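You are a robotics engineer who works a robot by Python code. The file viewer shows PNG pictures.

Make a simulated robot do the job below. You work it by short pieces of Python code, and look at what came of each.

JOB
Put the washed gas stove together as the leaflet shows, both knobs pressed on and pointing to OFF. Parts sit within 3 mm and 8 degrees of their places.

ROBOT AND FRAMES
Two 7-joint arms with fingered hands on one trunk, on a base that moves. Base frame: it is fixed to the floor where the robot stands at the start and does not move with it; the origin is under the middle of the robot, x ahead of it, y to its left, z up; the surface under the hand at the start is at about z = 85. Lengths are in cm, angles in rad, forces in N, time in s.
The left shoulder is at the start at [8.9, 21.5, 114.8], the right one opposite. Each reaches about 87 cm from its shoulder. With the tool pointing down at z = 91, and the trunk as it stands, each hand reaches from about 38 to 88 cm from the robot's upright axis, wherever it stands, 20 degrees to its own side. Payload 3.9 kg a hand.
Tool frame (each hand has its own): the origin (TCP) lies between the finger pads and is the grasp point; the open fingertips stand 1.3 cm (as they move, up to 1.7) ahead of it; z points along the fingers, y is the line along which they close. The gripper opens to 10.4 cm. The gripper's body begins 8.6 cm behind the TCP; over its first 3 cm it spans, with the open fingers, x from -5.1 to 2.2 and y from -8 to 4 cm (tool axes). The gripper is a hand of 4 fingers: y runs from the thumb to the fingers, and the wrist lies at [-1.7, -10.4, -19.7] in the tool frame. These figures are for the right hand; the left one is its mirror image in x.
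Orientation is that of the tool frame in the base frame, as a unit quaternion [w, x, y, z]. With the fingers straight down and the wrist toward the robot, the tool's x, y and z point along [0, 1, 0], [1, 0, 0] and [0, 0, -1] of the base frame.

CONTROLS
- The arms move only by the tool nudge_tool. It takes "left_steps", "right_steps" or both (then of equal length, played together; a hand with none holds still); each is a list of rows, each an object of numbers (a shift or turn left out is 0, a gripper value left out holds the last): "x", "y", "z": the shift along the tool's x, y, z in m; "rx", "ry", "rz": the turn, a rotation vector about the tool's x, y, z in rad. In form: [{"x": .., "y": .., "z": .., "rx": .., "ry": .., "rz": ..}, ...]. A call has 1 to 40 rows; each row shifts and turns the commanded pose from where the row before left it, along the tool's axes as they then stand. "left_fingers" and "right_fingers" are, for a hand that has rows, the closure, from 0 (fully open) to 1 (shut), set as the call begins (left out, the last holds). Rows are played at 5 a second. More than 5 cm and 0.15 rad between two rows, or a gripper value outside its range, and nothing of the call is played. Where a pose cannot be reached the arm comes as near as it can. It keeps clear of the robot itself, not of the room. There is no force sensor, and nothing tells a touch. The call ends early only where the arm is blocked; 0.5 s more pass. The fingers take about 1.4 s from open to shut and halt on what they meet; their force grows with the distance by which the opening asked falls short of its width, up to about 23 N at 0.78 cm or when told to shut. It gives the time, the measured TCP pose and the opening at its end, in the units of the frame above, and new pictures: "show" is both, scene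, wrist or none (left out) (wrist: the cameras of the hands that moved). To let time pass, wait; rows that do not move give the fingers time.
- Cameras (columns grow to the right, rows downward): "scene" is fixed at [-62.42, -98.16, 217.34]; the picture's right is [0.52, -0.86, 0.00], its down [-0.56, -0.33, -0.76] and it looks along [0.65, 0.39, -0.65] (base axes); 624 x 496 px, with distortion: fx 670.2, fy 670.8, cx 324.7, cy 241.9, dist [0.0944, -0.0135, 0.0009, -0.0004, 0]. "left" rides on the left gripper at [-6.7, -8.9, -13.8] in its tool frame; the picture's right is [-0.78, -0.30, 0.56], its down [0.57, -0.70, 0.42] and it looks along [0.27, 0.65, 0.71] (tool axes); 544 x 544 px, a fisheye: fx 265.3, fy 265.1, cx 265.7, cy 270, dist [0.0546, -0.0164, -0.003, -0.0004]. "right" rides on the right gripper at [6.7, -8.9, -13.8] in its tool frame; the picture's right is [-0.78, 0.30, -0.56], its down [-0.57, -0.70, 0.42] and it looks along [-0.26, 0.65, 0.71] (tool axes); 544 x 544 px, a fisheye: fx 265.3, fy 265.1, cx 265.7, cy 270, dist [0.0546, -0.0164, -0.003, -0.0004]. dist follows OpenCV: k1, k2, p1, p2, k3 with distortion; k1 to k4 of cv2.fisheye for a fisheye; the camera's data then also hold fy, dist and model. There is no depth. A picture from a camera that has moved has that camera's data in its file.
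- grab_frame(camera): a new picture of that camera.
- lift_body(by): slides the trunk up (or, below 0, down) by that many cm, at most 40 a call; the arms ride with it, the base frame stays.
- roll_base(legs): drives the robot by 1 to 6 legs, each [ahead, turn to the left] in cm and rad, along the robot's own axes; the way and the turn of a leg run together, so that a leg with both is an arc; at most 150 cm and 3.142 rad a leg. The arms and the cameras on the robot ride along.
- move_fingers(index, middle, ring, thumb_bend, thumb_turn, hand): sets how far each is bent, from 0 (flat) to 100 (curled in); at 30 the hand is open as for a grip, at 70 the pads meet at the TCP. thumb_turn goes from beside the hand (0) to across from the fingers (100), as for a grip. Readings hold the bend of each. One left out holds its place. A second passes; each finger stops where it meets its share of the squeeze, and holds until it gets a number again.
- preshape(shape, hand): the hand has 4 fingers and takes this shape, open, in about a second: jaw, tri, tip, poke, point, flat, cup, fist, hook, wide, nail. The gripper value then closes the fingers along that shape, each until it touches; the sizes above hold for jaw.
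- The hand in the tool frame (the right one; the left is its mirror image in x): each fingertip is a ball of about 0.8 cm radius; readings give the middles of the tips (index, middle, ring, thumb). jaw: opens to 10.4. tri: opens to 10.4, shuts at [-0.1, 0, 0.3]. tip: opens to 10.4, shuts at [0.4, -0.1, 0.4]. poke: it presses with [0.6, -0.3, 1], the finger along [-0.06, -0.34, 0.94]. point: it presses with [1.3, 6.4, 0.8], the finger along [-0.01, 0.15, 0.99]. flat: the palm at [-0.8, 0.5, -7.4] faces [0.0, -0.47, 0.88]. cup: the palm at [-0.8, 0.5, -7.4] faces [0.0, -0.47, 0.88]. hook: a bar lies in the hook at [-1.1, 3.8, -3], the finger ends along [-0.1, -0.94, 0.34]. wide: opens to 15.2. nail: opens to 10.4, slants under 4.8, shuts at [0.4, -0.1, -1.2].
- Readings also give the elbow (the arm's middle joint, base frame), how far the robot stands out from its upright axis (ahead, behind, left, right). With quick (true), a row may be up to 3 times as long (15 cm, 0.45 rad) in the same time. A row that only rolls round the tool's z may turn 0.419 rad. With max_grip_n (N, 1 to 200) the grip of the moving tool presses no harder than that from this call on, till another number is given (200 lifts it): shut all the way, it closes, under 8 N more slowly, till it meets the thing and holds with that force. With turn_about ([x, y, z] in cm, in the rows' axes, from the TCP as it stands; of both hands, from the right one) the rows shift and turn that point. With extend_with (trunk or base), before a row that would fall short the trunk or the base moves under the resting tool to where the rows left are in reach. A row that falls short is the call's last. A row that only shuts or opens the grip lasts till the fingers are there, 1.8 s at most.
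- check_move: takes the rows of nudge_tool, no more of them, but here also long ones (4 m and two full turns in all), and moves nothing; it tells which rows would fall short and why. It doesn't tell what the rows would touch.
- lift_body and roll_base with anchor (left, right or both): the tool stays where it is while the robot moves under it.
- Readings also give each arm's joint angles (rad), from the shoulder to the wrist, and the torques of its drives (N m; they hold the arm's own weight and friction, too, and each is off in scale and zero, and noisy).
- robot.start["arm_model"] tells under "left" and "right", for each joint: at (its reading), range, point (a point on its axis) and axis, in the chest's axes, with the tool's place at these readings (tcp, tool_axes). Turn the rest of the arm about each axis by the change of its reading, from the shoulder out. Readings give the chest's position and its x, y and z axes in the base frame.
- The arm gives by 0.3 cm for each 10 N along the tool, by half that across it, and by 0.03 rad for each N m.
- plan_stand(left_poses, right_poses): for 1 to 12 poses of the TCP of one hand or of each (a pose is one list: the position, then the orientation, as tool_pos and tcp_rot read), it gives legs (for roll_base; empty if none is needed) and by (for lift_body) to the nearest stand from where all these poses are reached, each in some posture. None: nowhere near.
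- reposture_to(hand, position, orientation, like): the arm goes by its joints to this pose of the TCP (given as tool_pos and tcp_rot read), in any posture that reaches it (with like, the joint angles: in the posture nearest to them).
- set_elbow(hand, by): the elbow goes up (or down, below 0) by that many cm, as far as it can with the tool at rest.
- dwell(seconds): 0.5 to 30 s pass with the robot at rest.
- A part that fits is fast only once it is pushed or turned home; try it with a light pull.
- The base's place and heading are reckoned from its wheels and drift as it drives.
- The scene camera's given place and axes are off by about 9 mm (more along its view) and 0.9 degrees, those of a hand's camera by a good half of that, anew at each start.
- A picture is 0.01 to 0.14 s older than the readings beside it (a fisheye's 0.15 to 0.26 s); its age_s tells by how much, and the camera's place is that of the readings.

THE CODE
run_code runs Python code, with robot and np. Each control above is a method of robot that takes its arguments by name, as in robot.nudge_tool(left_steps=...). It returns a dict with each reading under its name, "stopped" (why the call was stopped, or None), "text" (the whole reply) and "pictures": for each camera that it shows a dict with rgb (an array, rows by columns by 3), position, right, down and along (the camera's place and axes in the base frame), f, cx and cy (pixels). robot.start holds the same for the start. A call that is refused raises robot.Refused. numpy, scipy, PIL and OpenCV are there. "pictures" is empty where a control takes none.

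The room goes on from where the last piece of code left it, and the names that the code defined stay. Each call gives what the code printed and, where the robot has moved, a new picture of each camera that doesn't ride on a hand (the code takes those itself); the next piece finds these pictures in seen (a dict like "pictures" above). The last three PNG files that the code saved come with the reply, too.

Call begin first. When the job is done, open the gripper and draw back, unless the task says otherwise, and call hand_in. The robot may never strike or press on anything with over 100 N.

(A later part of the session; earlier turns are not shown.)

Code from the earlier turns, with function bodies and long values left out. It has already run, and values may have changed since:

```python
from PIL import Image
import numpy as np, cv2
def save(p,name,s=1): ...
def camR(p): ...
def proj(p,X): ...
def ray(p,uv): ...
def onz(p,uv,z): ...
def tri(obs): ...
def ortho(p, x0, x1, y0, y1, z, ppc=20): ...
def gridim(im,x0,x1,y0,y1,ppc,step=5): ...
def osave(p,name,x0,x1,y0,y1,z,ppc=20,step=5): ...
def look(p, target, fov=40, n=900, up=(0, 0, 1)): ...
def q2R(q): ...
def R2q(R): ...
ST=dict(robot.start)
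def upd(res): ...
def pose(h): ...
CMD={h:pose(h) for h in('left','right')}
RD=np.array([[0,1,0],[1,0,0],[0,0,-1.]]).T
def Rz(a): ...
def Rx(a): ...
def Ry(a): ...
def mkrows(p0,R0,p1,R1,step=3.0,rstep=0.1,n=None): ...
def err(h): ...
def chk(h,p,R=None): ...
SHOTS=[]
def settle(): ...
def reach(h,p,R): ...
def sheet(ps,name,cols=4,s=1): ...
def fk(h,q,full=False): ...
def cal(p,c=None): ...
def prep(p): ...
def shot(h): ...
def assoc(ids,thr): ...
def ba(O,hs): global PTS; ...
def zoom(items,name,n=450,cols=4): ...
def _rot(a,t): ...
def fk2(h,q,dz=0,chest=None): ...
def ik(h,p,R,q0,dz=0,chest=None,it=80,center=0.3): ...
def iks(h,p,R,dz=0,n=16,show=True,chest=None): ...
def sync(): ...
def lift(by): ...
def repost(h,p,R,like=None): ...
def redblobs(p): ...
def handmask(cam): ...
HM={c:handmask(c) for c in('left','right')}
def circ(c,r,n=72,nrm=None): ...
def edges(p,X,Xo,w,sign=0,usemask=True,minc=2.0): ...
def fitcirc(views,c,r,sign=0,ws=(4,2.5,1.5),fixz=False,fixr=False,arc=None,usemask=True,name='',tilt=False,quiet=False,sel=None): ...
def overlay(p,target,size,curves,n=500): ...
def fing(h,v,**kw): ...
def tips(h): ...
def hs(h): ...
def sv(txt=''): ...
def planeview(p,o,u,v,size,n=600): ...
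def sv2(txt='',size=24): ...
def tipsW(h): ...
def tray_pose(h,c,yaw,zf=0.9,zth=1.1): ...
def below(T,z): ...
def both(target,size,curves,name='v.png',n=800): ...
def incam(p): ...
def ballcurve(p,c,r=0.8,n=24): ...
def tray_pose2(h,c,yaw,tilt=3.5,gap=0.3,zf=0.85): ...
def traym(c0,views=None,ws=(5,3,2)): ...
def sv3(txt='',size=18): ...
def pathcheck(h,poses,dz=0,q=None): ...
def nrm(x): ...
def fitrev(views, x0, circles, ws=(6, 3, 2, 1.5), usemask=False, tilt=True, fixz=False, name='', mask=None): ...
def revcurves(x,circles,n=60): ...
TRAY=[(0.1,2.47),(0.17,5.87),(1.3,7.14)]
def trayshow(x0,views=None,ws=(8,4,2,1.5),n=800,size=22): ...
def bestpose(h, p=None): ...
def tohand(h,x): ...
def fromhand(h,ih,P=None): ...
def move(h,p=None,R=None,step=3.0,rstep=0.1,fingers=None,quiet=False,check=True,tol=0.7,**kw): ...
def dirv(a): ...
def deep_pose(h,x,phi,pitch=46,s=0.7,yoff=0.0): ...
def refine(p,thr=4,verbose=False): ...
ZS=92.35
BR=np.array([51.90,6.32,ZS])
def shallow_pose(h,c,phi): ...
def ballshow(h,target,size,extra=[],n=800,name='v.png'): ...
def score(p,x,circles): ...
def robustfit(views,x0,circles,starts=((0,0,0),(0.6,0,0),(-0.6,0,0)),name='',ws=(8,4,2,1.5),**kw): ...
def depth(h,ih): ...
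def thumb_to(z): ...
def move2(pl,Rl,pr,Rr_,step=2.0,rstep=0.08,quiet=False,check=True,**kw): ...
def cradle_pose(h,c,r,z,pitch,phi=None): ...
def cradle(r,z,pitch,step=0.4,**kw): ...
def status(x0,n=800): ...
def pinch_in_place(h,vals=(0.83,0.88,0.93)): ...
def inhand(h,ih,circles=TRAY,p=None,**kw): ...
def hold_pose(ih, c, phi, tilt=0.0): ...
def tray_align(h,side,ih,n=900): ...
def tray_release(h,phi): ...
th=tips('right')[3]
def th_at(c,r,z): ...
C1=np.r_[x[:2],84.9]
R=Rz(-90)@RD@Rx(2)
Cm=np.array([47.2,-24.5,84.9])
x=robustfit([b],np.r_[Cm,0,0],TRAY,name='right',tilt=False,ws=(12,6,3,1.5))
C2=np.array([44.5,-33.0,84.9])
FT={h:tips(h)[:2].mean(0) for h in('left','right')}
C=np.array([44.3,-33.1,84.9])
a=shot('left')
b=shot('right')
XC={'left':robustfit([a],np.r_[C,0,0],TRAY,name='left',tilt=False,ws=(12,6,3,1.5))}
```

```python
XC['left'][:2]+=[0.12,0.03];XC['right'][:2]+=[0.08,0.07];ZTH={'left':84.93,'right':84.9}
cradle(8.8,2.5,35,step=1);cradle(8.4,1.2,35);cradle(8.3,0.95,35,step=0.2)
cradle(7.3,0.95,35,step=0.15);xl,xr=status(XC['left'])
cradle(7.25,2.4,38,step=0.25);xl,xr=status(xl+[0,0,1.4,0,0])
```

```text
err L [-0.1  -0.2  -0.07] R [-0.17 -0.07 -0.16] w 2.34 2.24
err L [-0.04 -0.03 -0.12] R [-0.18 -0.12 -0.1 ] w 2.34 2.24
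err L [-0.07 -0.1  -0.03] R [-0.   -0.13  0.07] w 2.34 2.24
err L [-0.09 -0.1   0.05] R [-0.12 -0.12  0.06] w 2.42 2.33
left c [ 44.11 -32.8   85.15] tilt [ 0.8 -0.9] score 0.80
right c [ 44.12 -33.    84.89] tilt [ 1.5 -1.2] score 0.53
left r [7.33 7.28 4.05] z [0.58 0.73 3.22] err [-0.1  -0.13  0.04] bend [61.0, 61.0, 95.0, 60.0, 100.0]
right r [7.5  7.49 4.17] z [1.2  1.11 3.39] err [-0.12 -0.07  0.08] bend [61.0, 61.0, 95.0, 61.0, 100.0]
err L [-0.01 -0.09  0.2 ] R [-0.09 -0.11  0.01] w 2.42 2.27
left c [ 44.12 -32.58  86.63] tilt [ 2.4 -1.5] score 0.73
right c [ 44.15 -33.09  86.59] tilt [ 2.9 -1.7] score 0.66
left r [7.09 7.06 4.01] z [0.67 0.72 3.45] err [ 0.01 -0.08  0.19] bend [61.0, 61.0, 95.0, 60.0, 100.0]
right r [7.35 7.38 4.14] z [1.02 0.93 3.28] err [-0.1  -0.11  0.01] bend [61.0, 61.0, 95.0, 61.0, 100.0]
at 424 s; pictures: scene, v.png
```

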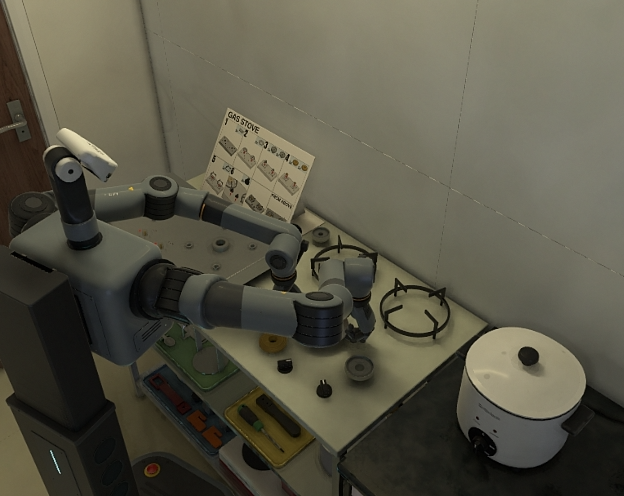

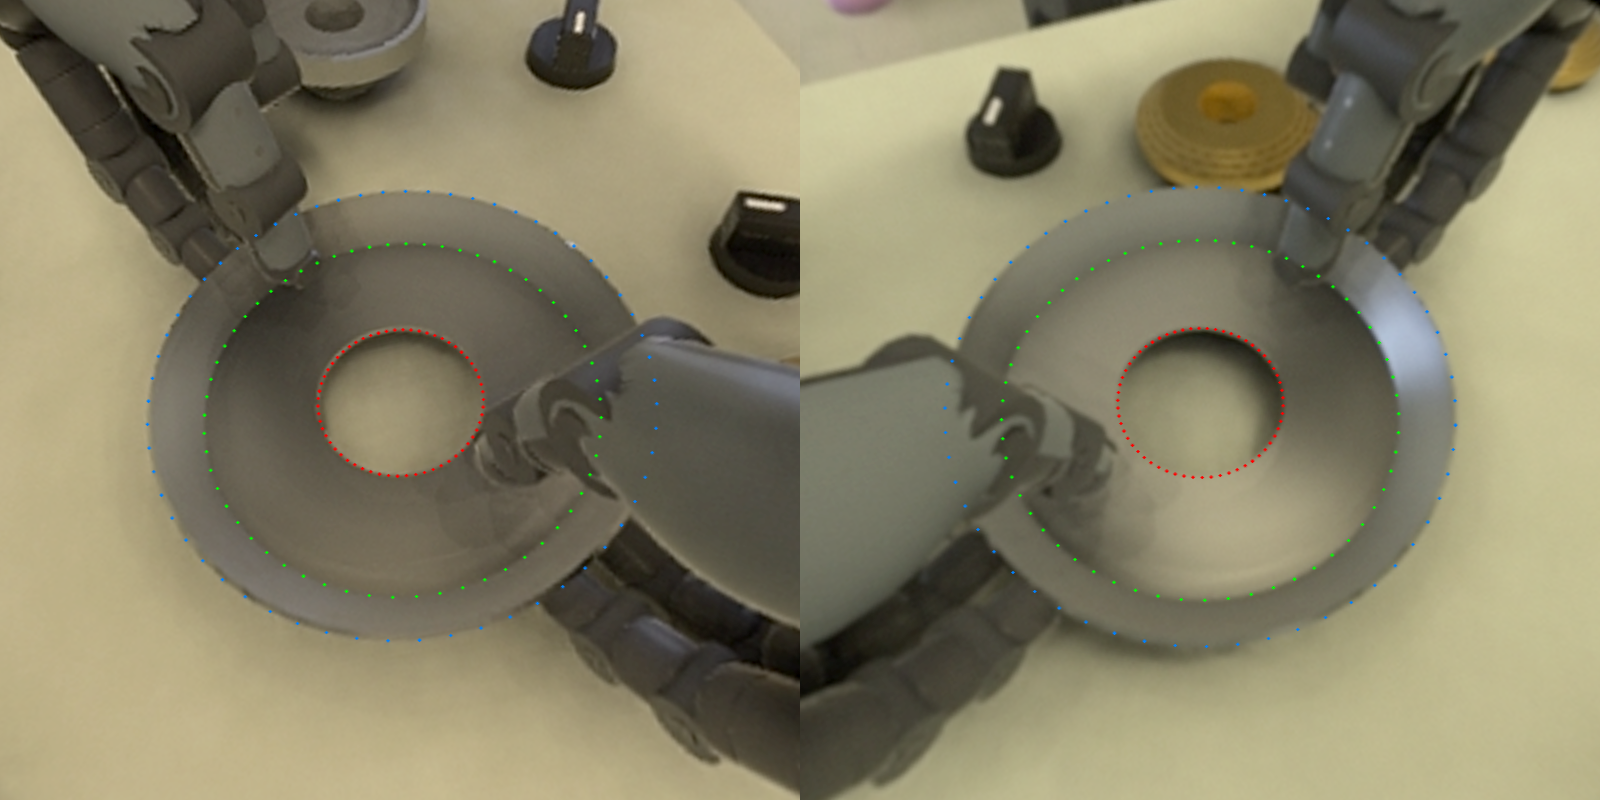

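```python
cradle(7.0,2.4,42,step=0.1);xl,xr=status(xl+[0,0,0.25,0,0])
cradle(6.75,2.4,46,step=0.1);xl,xr=status(xl+[0,0,0.25,0,0])
```

```text
err L [ 0.14 -0.16  0.02] R [-0.08  0.    0.01] w 2.41 2.38
left c [ 44.2 -32.8  86.8] tilt [2.5 0.3] score 0.67
right c [ 44.11 -33.16  86.82] tilt [ 3.  -0.5] score 0.60
left r [6.93 6.89 3.97] z [0.54 0.58 3.43] err [ 0.12 -0.18  0.02] bend [61.0, 61.0, 95.0, 60.0, 100.0]
right r [7.1  6.98 3.98] z [0.58 0.55 3.18] err [-0.07  0.    0.01] bend [61.0, 61.0, 95.0, 61.0, 100.0]
err L [-0.11 -0.12  0.13] R [-0.12 -0.07  0.03] w 2.41 2.36
left c [ 44.27 -32.86  87.06] tilt [ 0.2 -0.3] score 0.66
right c [ 44.22 -33.06  86.95] tilt [ 0.6 -1. ] score 0.57
left r [6.84 6.88 4.11] z [0.31 0.43 3.43] err [-0.11 -0.11  0.12] bend [61.0, 61.0, 95.0, 60.0, 100.0]
right r [6.84 6.86 4.05] z [0.55 0.42 3.26] err [-0.12 -0.07  0.02] bend [61.0, 61.0, 95.0, 61.0, 100.0]
at 427 s; pictures: scene, v.png
```

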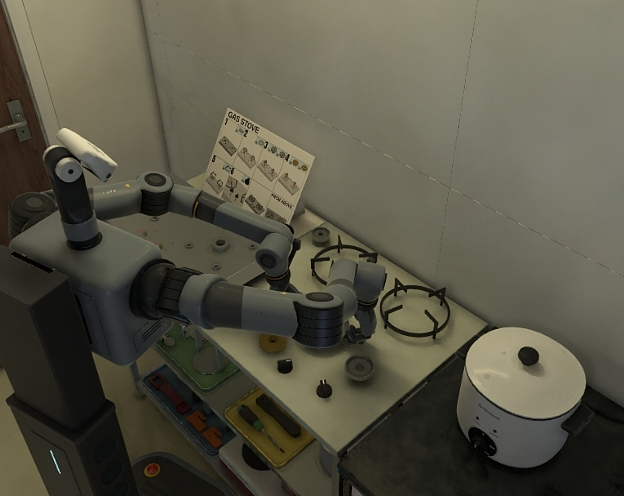

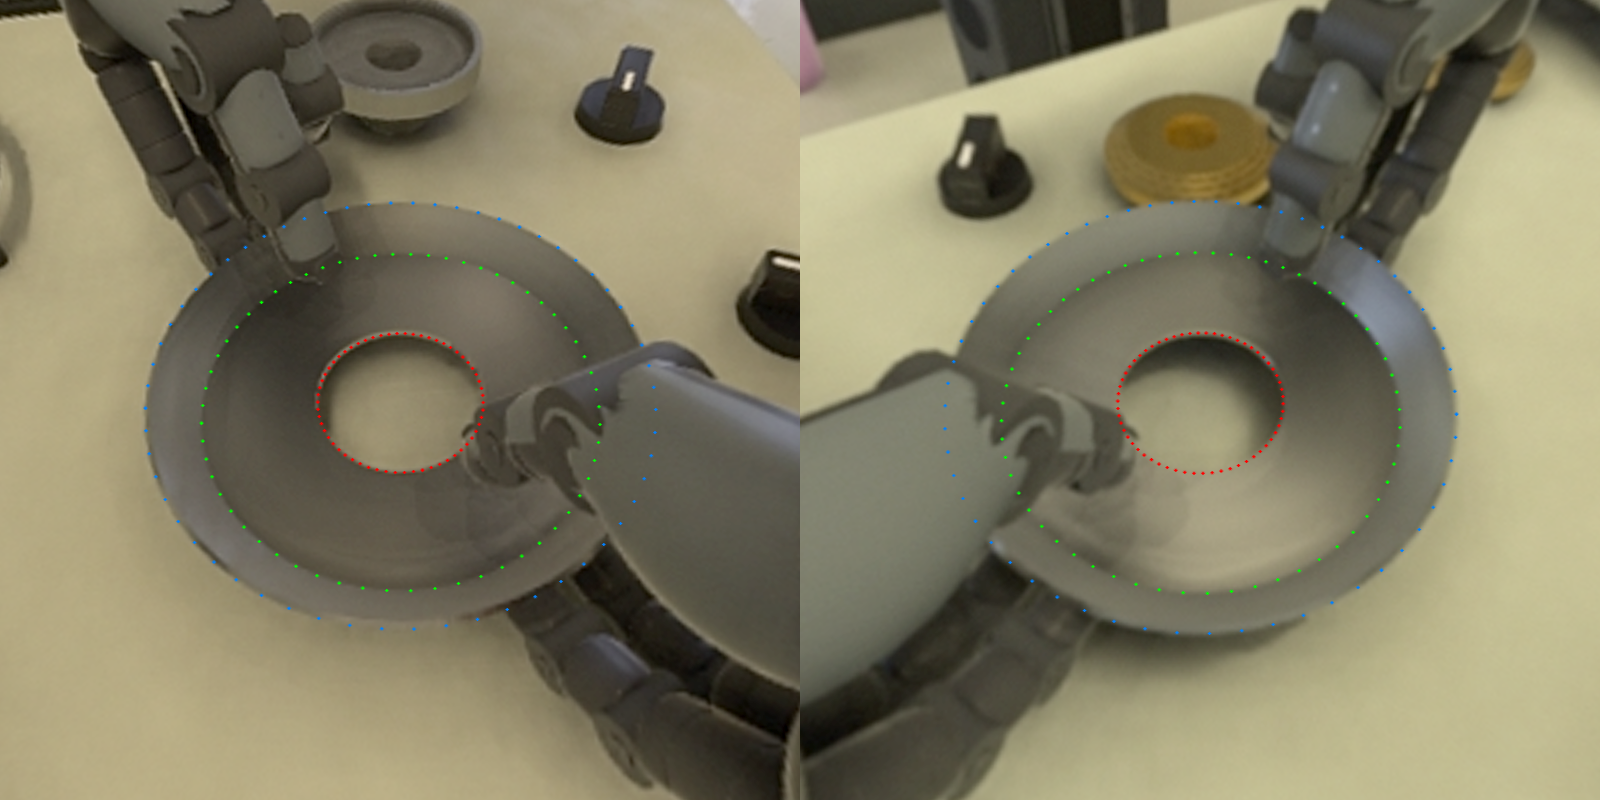

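```python
cradle(6.6,2.4,46,step=0.1)
pinch_in_place('left');xl,xr=status(xl+[0,0,0.4,0.05,0.03])
IH=tohand('left',xl);print(IH,depth('left',IH))
if depth('left',IH)>0.75:
    p,R=CMD['right'];move('right',p-R[:,2]*5+R[:,1]*0.3,step=0.7);move('right',CMD['right'][0]+[2,-4,8])
    for k in range(2):
        IH,s=inhand('left',IH);print(ST['t'],IH,round(s,2),depth('left',IH),ST['left_gripper_width']);upd(robot.dwell(seconds=3))
```

```text
err L [ 0.13 -0.16 -0.01] R [-0.18 -0.16  0.03] w 2.41 2.3
left tri w 0.4 bend [70.0, 70.0, 100.0, 69.0, 100.0] [[-0.8, 0.86, 0.28], [1.06, 0.71, 0.24], [2.98, -0.49, -6.32], [-0.1, -0.56, 0.11]]
left c [ 44.5  -32.88  87.63] tilt [4.9 3.3] score 0.70
right c [ 44.52 -33.04  87.55] tilt [5.5 2.4] score 0.58
left r [6.56 6.58 5.62] z [0.37 0.33 1.4 ] err [-0.07 -0.14  0.08] bend [70.0, 70.0, 100.0, 69.0, 100.0]
right r [6.7  6.75 4.08] z [-0.37 -0.58  2.46] err [-0.19 -0.13  0.04] bend [61.0, 62.0, 95.0, 61.0, 100.0]
(array([-0.115, -3.798,  5.048]), array([-0.093, -0.686, -0.721])) 1.04
right at [ 46.07 -42.3   92.19] err [-0.01 -0.04  0.01] [ 0.1 -0.1 -0.1] w 2.3
right at [ 48.03 -46.22 100.15] err [-0.05  0.04 -0.03] [ 0.1 -0.2  0.1] w 2.3
435.4 (array([-0.042, -3.892,  5.087]), array([-0.09 , -0.686, -0.722])) 0.72 0.98 0.4
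438.4 (array([-0.042, -3.899,  5.093]), array([-0.09 , -0.687, -0.721])) 0.74 0.98 0.4
at 441 s; pictures: scene, v.png
```

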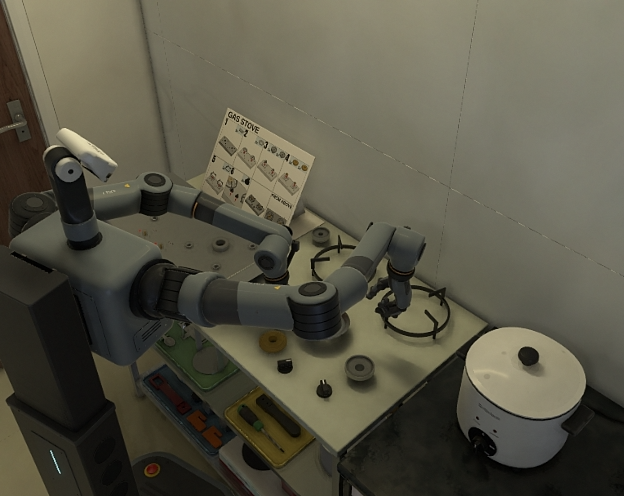

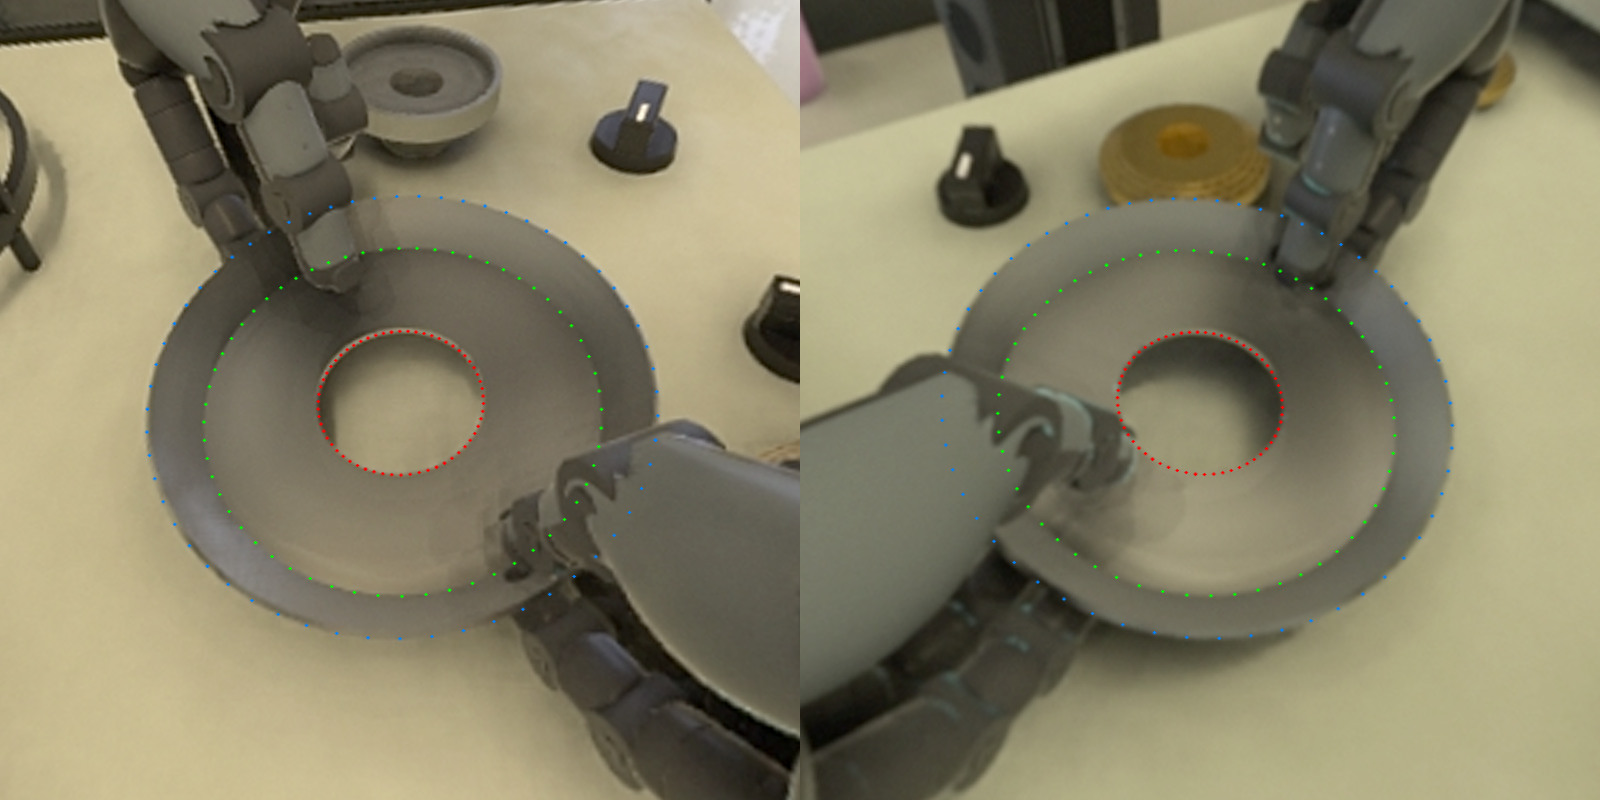

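```python
x=fromhand('left',IH)
move('left',*hold_pose(IH,[x[0],x[1]+1,98.0],100),step=1.5)
move('left',*hold_pose(IH,BR+[0,0,5],78),step=2);settle();IH,s=inhand('left',IH);print(IH,s,depth('left',IH))
move('left',*hold_pose(IH,BR+[0,0,2.3],78,3),step=0.8)
xt,xb=tray_align('left','R',IH)
```

```text
left at [ 43.35 -25.89  99.12] err [ 0.   -0.14  0.13] [0.2 0.2 0.4] w 0.4
left at [53.1  12.45 98.45] err [-0.12 -0.07  0.11] [0.4 0.1 0.2] w 0.43
(array([ 0.002, -3.934,  5.131]), array([-0.085, -0.689, -0.72 ])) 0.6944444444444445 0.94
left at [53.1  12.48 96.05] err [-0.12 -0.03  0.09] [-0.1 -0.1  0.1] w 0.47
refine 4 [-0.045 -0.033 -0.015] [ 0.02  -0.041  0.052]
tray c [51.98  6.45 94.89] tilt [-0.9 -2.7] score 0.78
bore c [51.86  6.28 92.35] tilt [0. 0.] n 70 med 0.24
tray - burner [0.08 0.13 2.54]  bore - burner [-0.04 -0.04  0.  ]
at 450 s; pictures: scene, v.png
```

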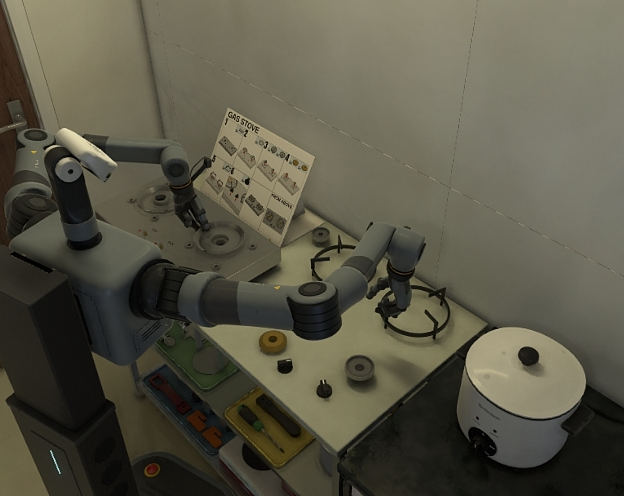

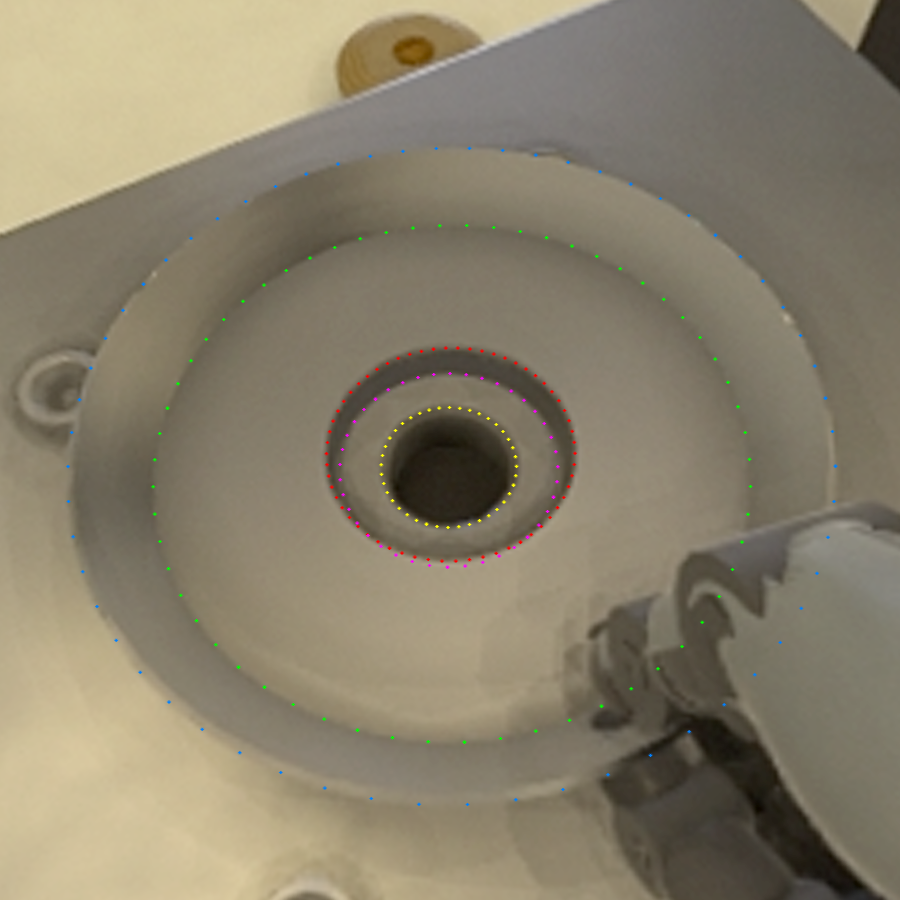

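```python
OFF=np.array([-0.1,-0.15,-0.2])
move('left',*hold_pose(IH,BR+OFF+[0,0,1.9],78,3),step=0.3)
move('left',*hold_pose(IH,BR+OFF+[0,0,0.95],78,3.5),step=0.2)
xt,xb=tray_align('left','R',IH);print(tipsW('left'))
if xt[2]-ZS<1.15 and np.linalg.norm(xt[:2]-BR[:2])<0.25:
    tray_release('left',78)
    settle();a=refine(shot('left'),verbose=True)
    xt=robustfit([a],np.r_[BR,0,0],TRAY,name='tray');print(xt[:3]-BR)
    Image.fromarray(overlay(a,xt[:3],22,revcurves(xt,TRAY),900)).save('v2.png')
```

```text
left at [52.98 12.2  95.45] err [-0.14 -0.16  0.09] [-0.1 -0.1  0.1] w 0.47
left at [52.96 12.26 94.61] err [-0.15 -0.09  0.14] [-0.2  0.3  0.1] w 0.47
refine 4 [ 0.009 -0.036 -0.053] [-0.019  0.031  0.021]
tray c [51.85  6.27 93.22] tilt [-0.7 -3. ] score 0.53
bore c [51.87  6.32 92.35] tilt [0. 0.] n 72 med 0.32
tray - burner [-0.05 -0.05  0.87]  bore - burner [-0.03  0.    0.  ]
[[53.771 12.44  93.877]
 [51.969 12.903 93.926]
 [50.547 16.832 99.444]
 [53.013 11.812 94.843]]
left at [52.99 12.28 94.4 ] err [-0.12 -0.07  0.28] [-0.1  0.1 -0.1] w 0.42
left fingers w 2.15 bend [70.0, 71.0, 100.0, 60.0, 100.0] [[-0.7, 0.78, 0.36], [1.08, 0.55, 0.24], [2.97, -0.33, -6.42], [0.39, -2.71, 0.23]]
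[[53.844 12.601 93.561]
 [52.074 12.908 93.653]
 [50.597 16.987 99.119]
 [52.017 10.379 95.823]]
left at [53.37 14.26 94.29] err [-0.2  -0.24  0.12] [-0.1  0.2  0.1] w 2.17
left at [53.62 15.48 98.06] err [-0.16 -0.   -0.11] [-0.1  0.1  0.1] w 2.6
refine 5 [0.078 0.077 0.069] [ 0.172 -0.033  0.03 ]
tray c [51.96  6.21 92.41] tilt [0.  0.4] score 0.57
[ 0.062 -0.107  0.062]
at 460 s; pictures: scene, v.png, v2.png
```

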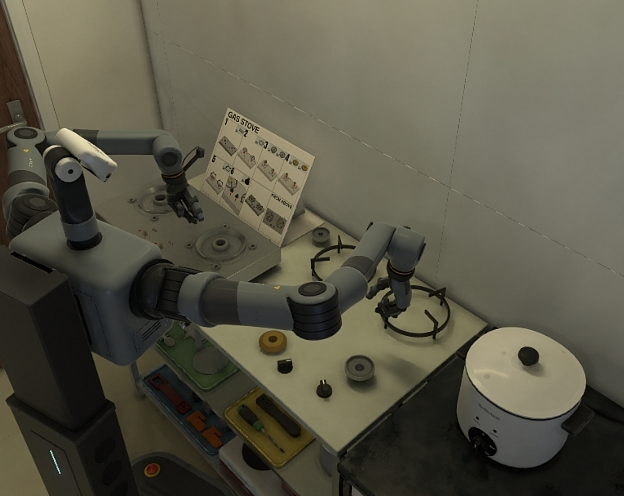

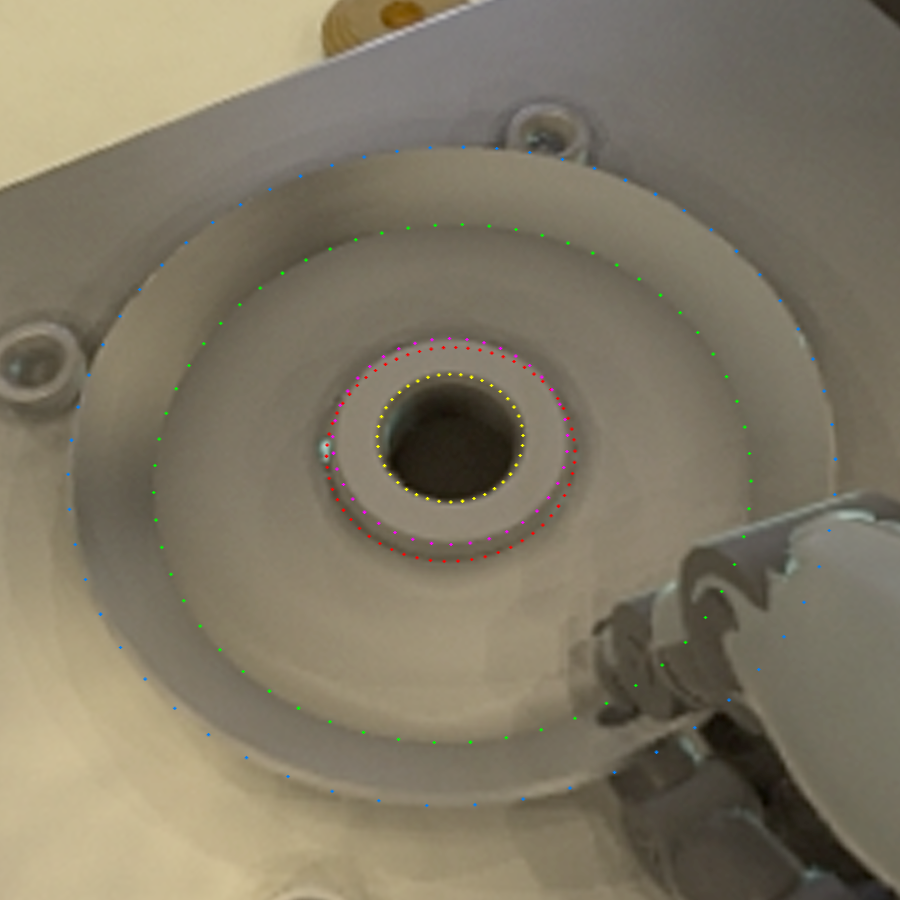

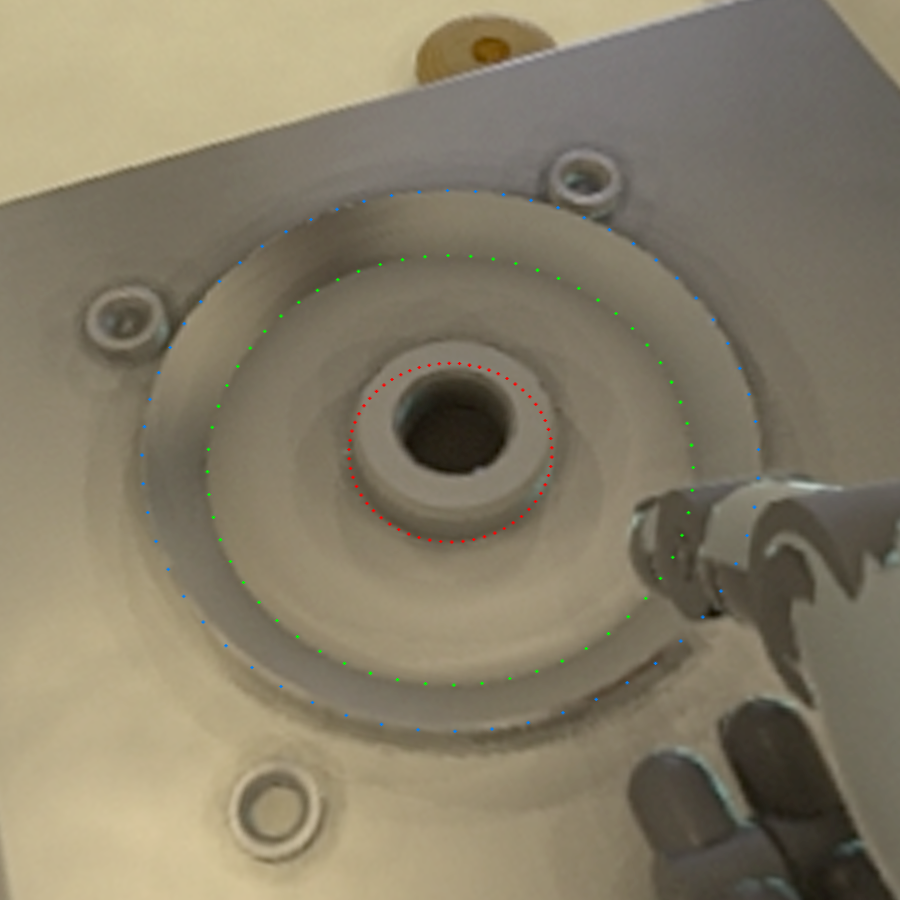

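```python
move('left',CMD['left'][0]+[0,0,8])
def goodviews(t,maxd=45,cam=None,rad=4):
    out=[];seen_=[]
    for s in SHOTS:
        if s['cam']=='scene' or (cam and s['cam']!=cam): continue
        p=cal(s);d=np.linalg.norm(p['position']-t)
        if d>maxd: continue
        uv=proj(p,circ(t,rad,12))
        if uv.min()<2 or uv.max()>541: continue
        u=uv.round().astype(int)
        if HM[s['cam']][u[:,1],u[:,0]].any(): continue
        if any(np.linalg.norm(p['position']-q)<4 for q in seen_): continue
        seen_.append(p['position']);v=p['position']-t
        out.append((s['id'],s['cam'][0],round(d),round(np.degrees(np.arcsin(v[2]/d)))))
    return out
HB=np.array([36.8,-49,87.5]);HS=np.array([77.4,-12.2,87.5])
gb=goodviews(HB,40);gs=goodviews(HS,48,rad=3);print(gb,gs,sep='\n')
zoom([(g[0],HB,11) for g in gb][:12],'l1.png');zoom([(g[0],HS,9) for g in gs][:12],'l2.png')
```

```text
left at [ 53.63  15.39 106.27] err [-0.15 -0.09  0.1 ] [-0.2  0.2  0.1] w 2.6
[(16, 'l', 39, 51), (40, 'r', 28, 33), (60, 'r', 29, 41), (78, 'r', 29, 34), (89, 'r', 27, 27), (104, 'l', 40, 33), (105, 'r', 31, 34), (122, 'l', 35, 36), (152, 'r', 40, 21)]
[(5, 'l', 40, 46), (13, 'l', 46, 41), (27, 'r', 47, 43), (40, 'r', 44, 20), (60, 'r', 46, 24), (74, 'r', 41, 18), (87, 'l', 43, 45)]
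at 461 s; pictures: scene, l1.png, l2.png
```

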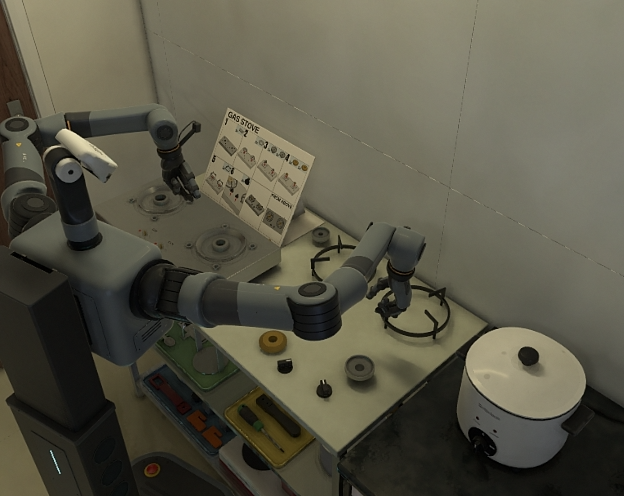

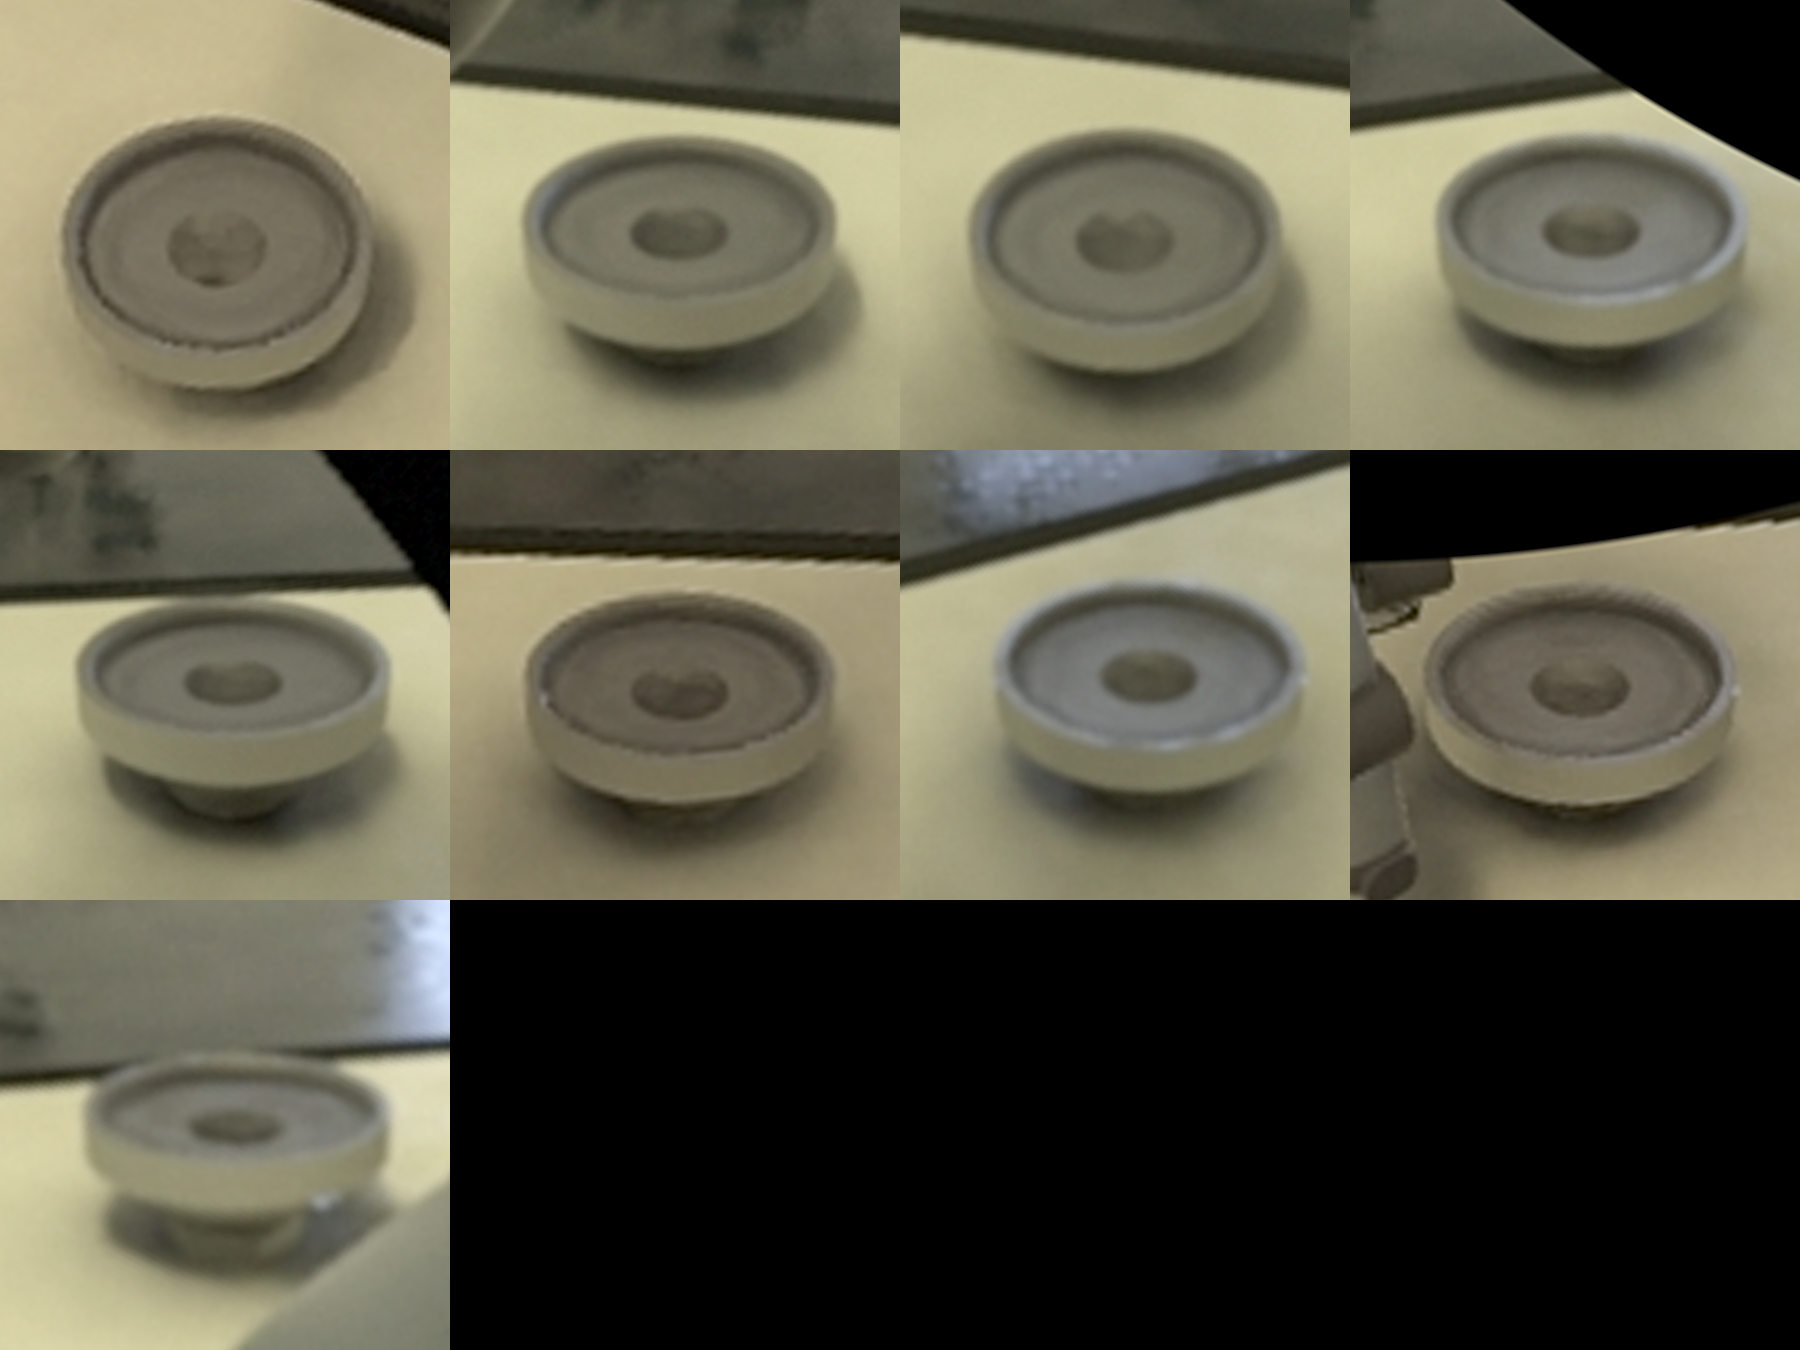

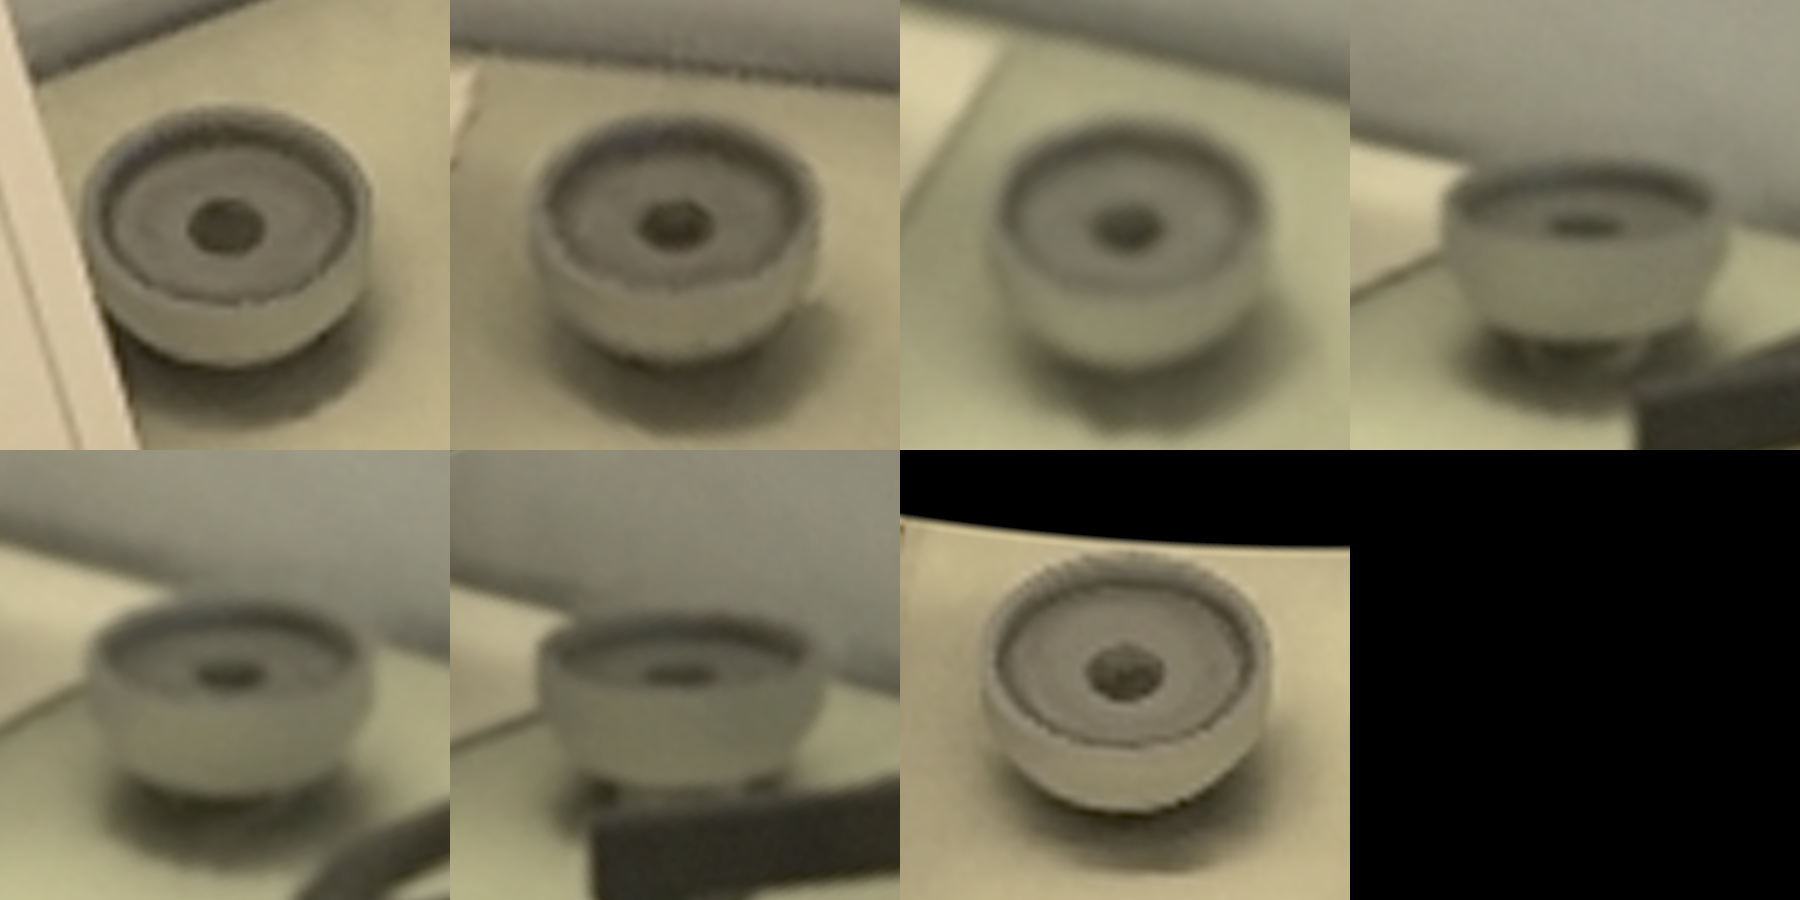

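```python
vb=[1,16,40,60,78,89,104,105]
hb_h=fitcirc(vb,[36.85,-48.95,87.4],1.2,sign=1,name='B hole',ws=(3,2,1.5))
hb_o=fitcirc(vb,[*hb_h[:2],87.9],3.8,name='B outer far',arc='far',ws=(3,2,1.5))
hb_i=fitcirc(vb,[*hb_h[:2],87.9],3.45,name='B inner',sign=1,ws=(2,1.5))
vs_=[2,5,12,13,27,60,87]
hs_h=fitcirc(vs_,[77.4,-12.2,87.4],0.8,sign=1,name='S hole',ws=(3,2,1.5))
hs_o=fitcirc(vs_,[*hs_h[:2],87.9],2.9,name='S outer far',arc='far',ws=(2,1.5))
hs_i=fitcirc(vs_,[*hs_h[:2],87.9],2.55,name='S inner',sign=1,ws=(2,1.5))
def prof(c,L): return [circ([c[0],c[1],z],r,40) for z,r in L]
LB=[(hb_h[2],hb_h[3]),(88.0,3.8),(86.7,3.8),(84.95,1.5)];LS=[(hs_h[2],hs_h[3]),(88.0,2.9),(86.7,2.9),(84.95,1.1)]
sheet([overlay(i,[*hb_h[:2],87],11,prof(hb_h,LB),600) for i in(89,104,152)]+[overlay(i,[*hs_h[:2],87],9,prof(hs_h,LS),600) for i in(5,40,87)],'v.png',3)
```

```text
B hole c [ 36.83 -48.14  87.81] r 1.16  n [72, 68, 65, 65, 72, 66, 49, 72] med 0.55
B outer far c [ 36.85 -48.27  88.29] r 3.63  n [19, 36, 26, 38, 32, 32, 38, 30] med 0.42
B inner c [ 36.82 -48.15  88.17] r 3.35  n [68, 71, 37, 42, 23, 41, 44, 12] med 0.34
S hole c [ 77.4  -12.25  87.5 ] r 0.75  n [72, 72, 72, 72, 72, 72, 72] med 0.25
S outer far c [ 77.44 -12.29  87.94] r 2.90  n [34, 38, 37, 38, 32, 36, 23] med 0.35
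S inner c [ 77.41 -12.26  88.11] r 2.61  n [57, 57, 63, 61, 68, 64, 50] med 0.42
at 461 s; pictures: v.png
```

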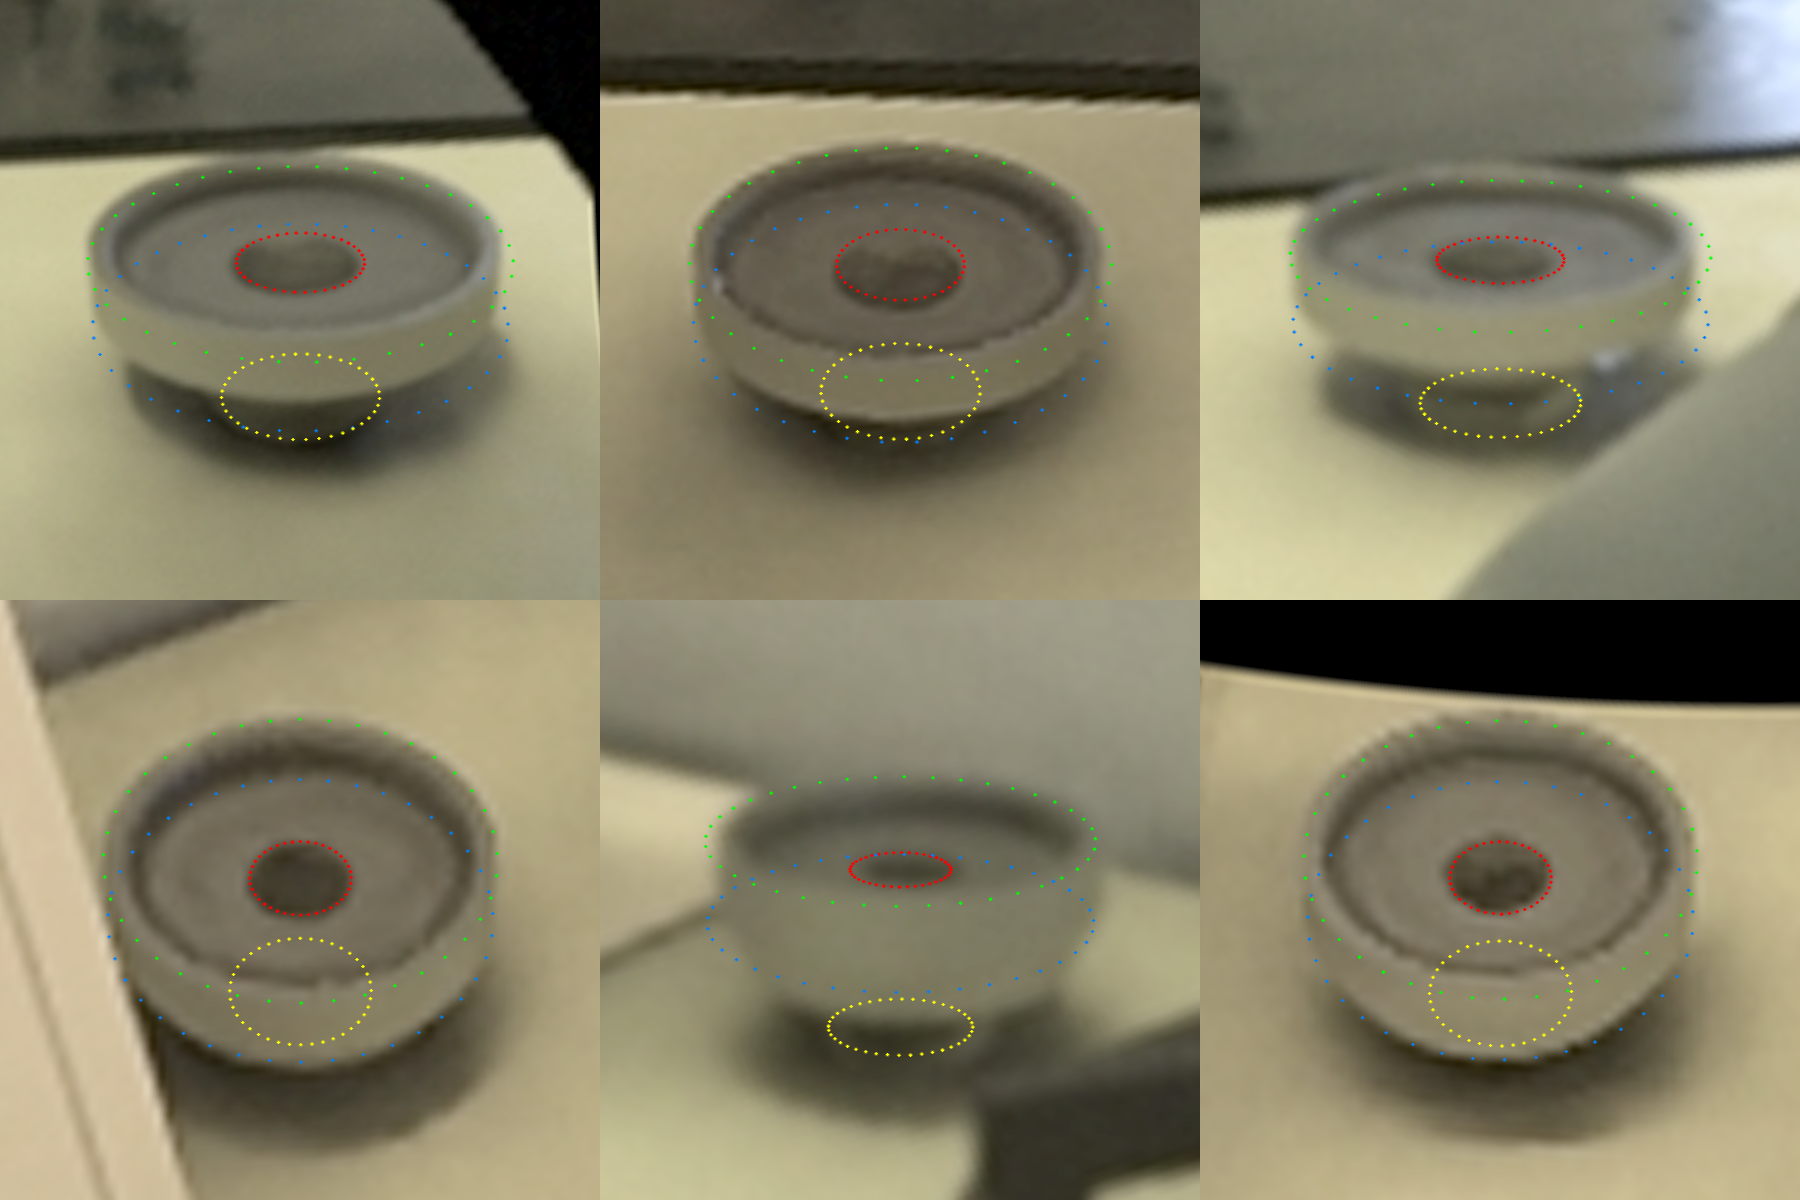

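```python
g1=goodviews(np.array([68.5,-25,87.5]),50,rad=9);g2=goodviews(np.array([63,-52,87.5]),55,rad=9);print(g1,g2,sep='\n')
zoom([(g[0],[68.5,-25,88],26) for g in g1 if g[0]<200][:8],'l1.png',500)
osave(cal(SHOTS[14]),'l2.png',52,88,-42,-4,90.5,26,2)
```

```text
[(13, 'l', 43, 45), (14, 'l', 39, 51), (15, 'l', 46, 38), (39, 'l', 48, 42), (40, 'r', 34, 26), (60, 'r', 36, 32), (74, 'r', 29, 26), (76, 'r', 27, 33), (87, 'l', 42, 48), (144, 'l', 47, 38)]
[(14, 'l', 49, 38), (15, 'l', 54, 31), (16, 'l', 52, 36), (112, 'r', 29, 42), (121, 'r', 24, 35), (123, 'r', 26, 51), (150, 'r', 42, 30), (152, 'r', 39, 22), (153, 'r', 33, 22)]
at 461 s; pictures: l1.png, l2.png
```

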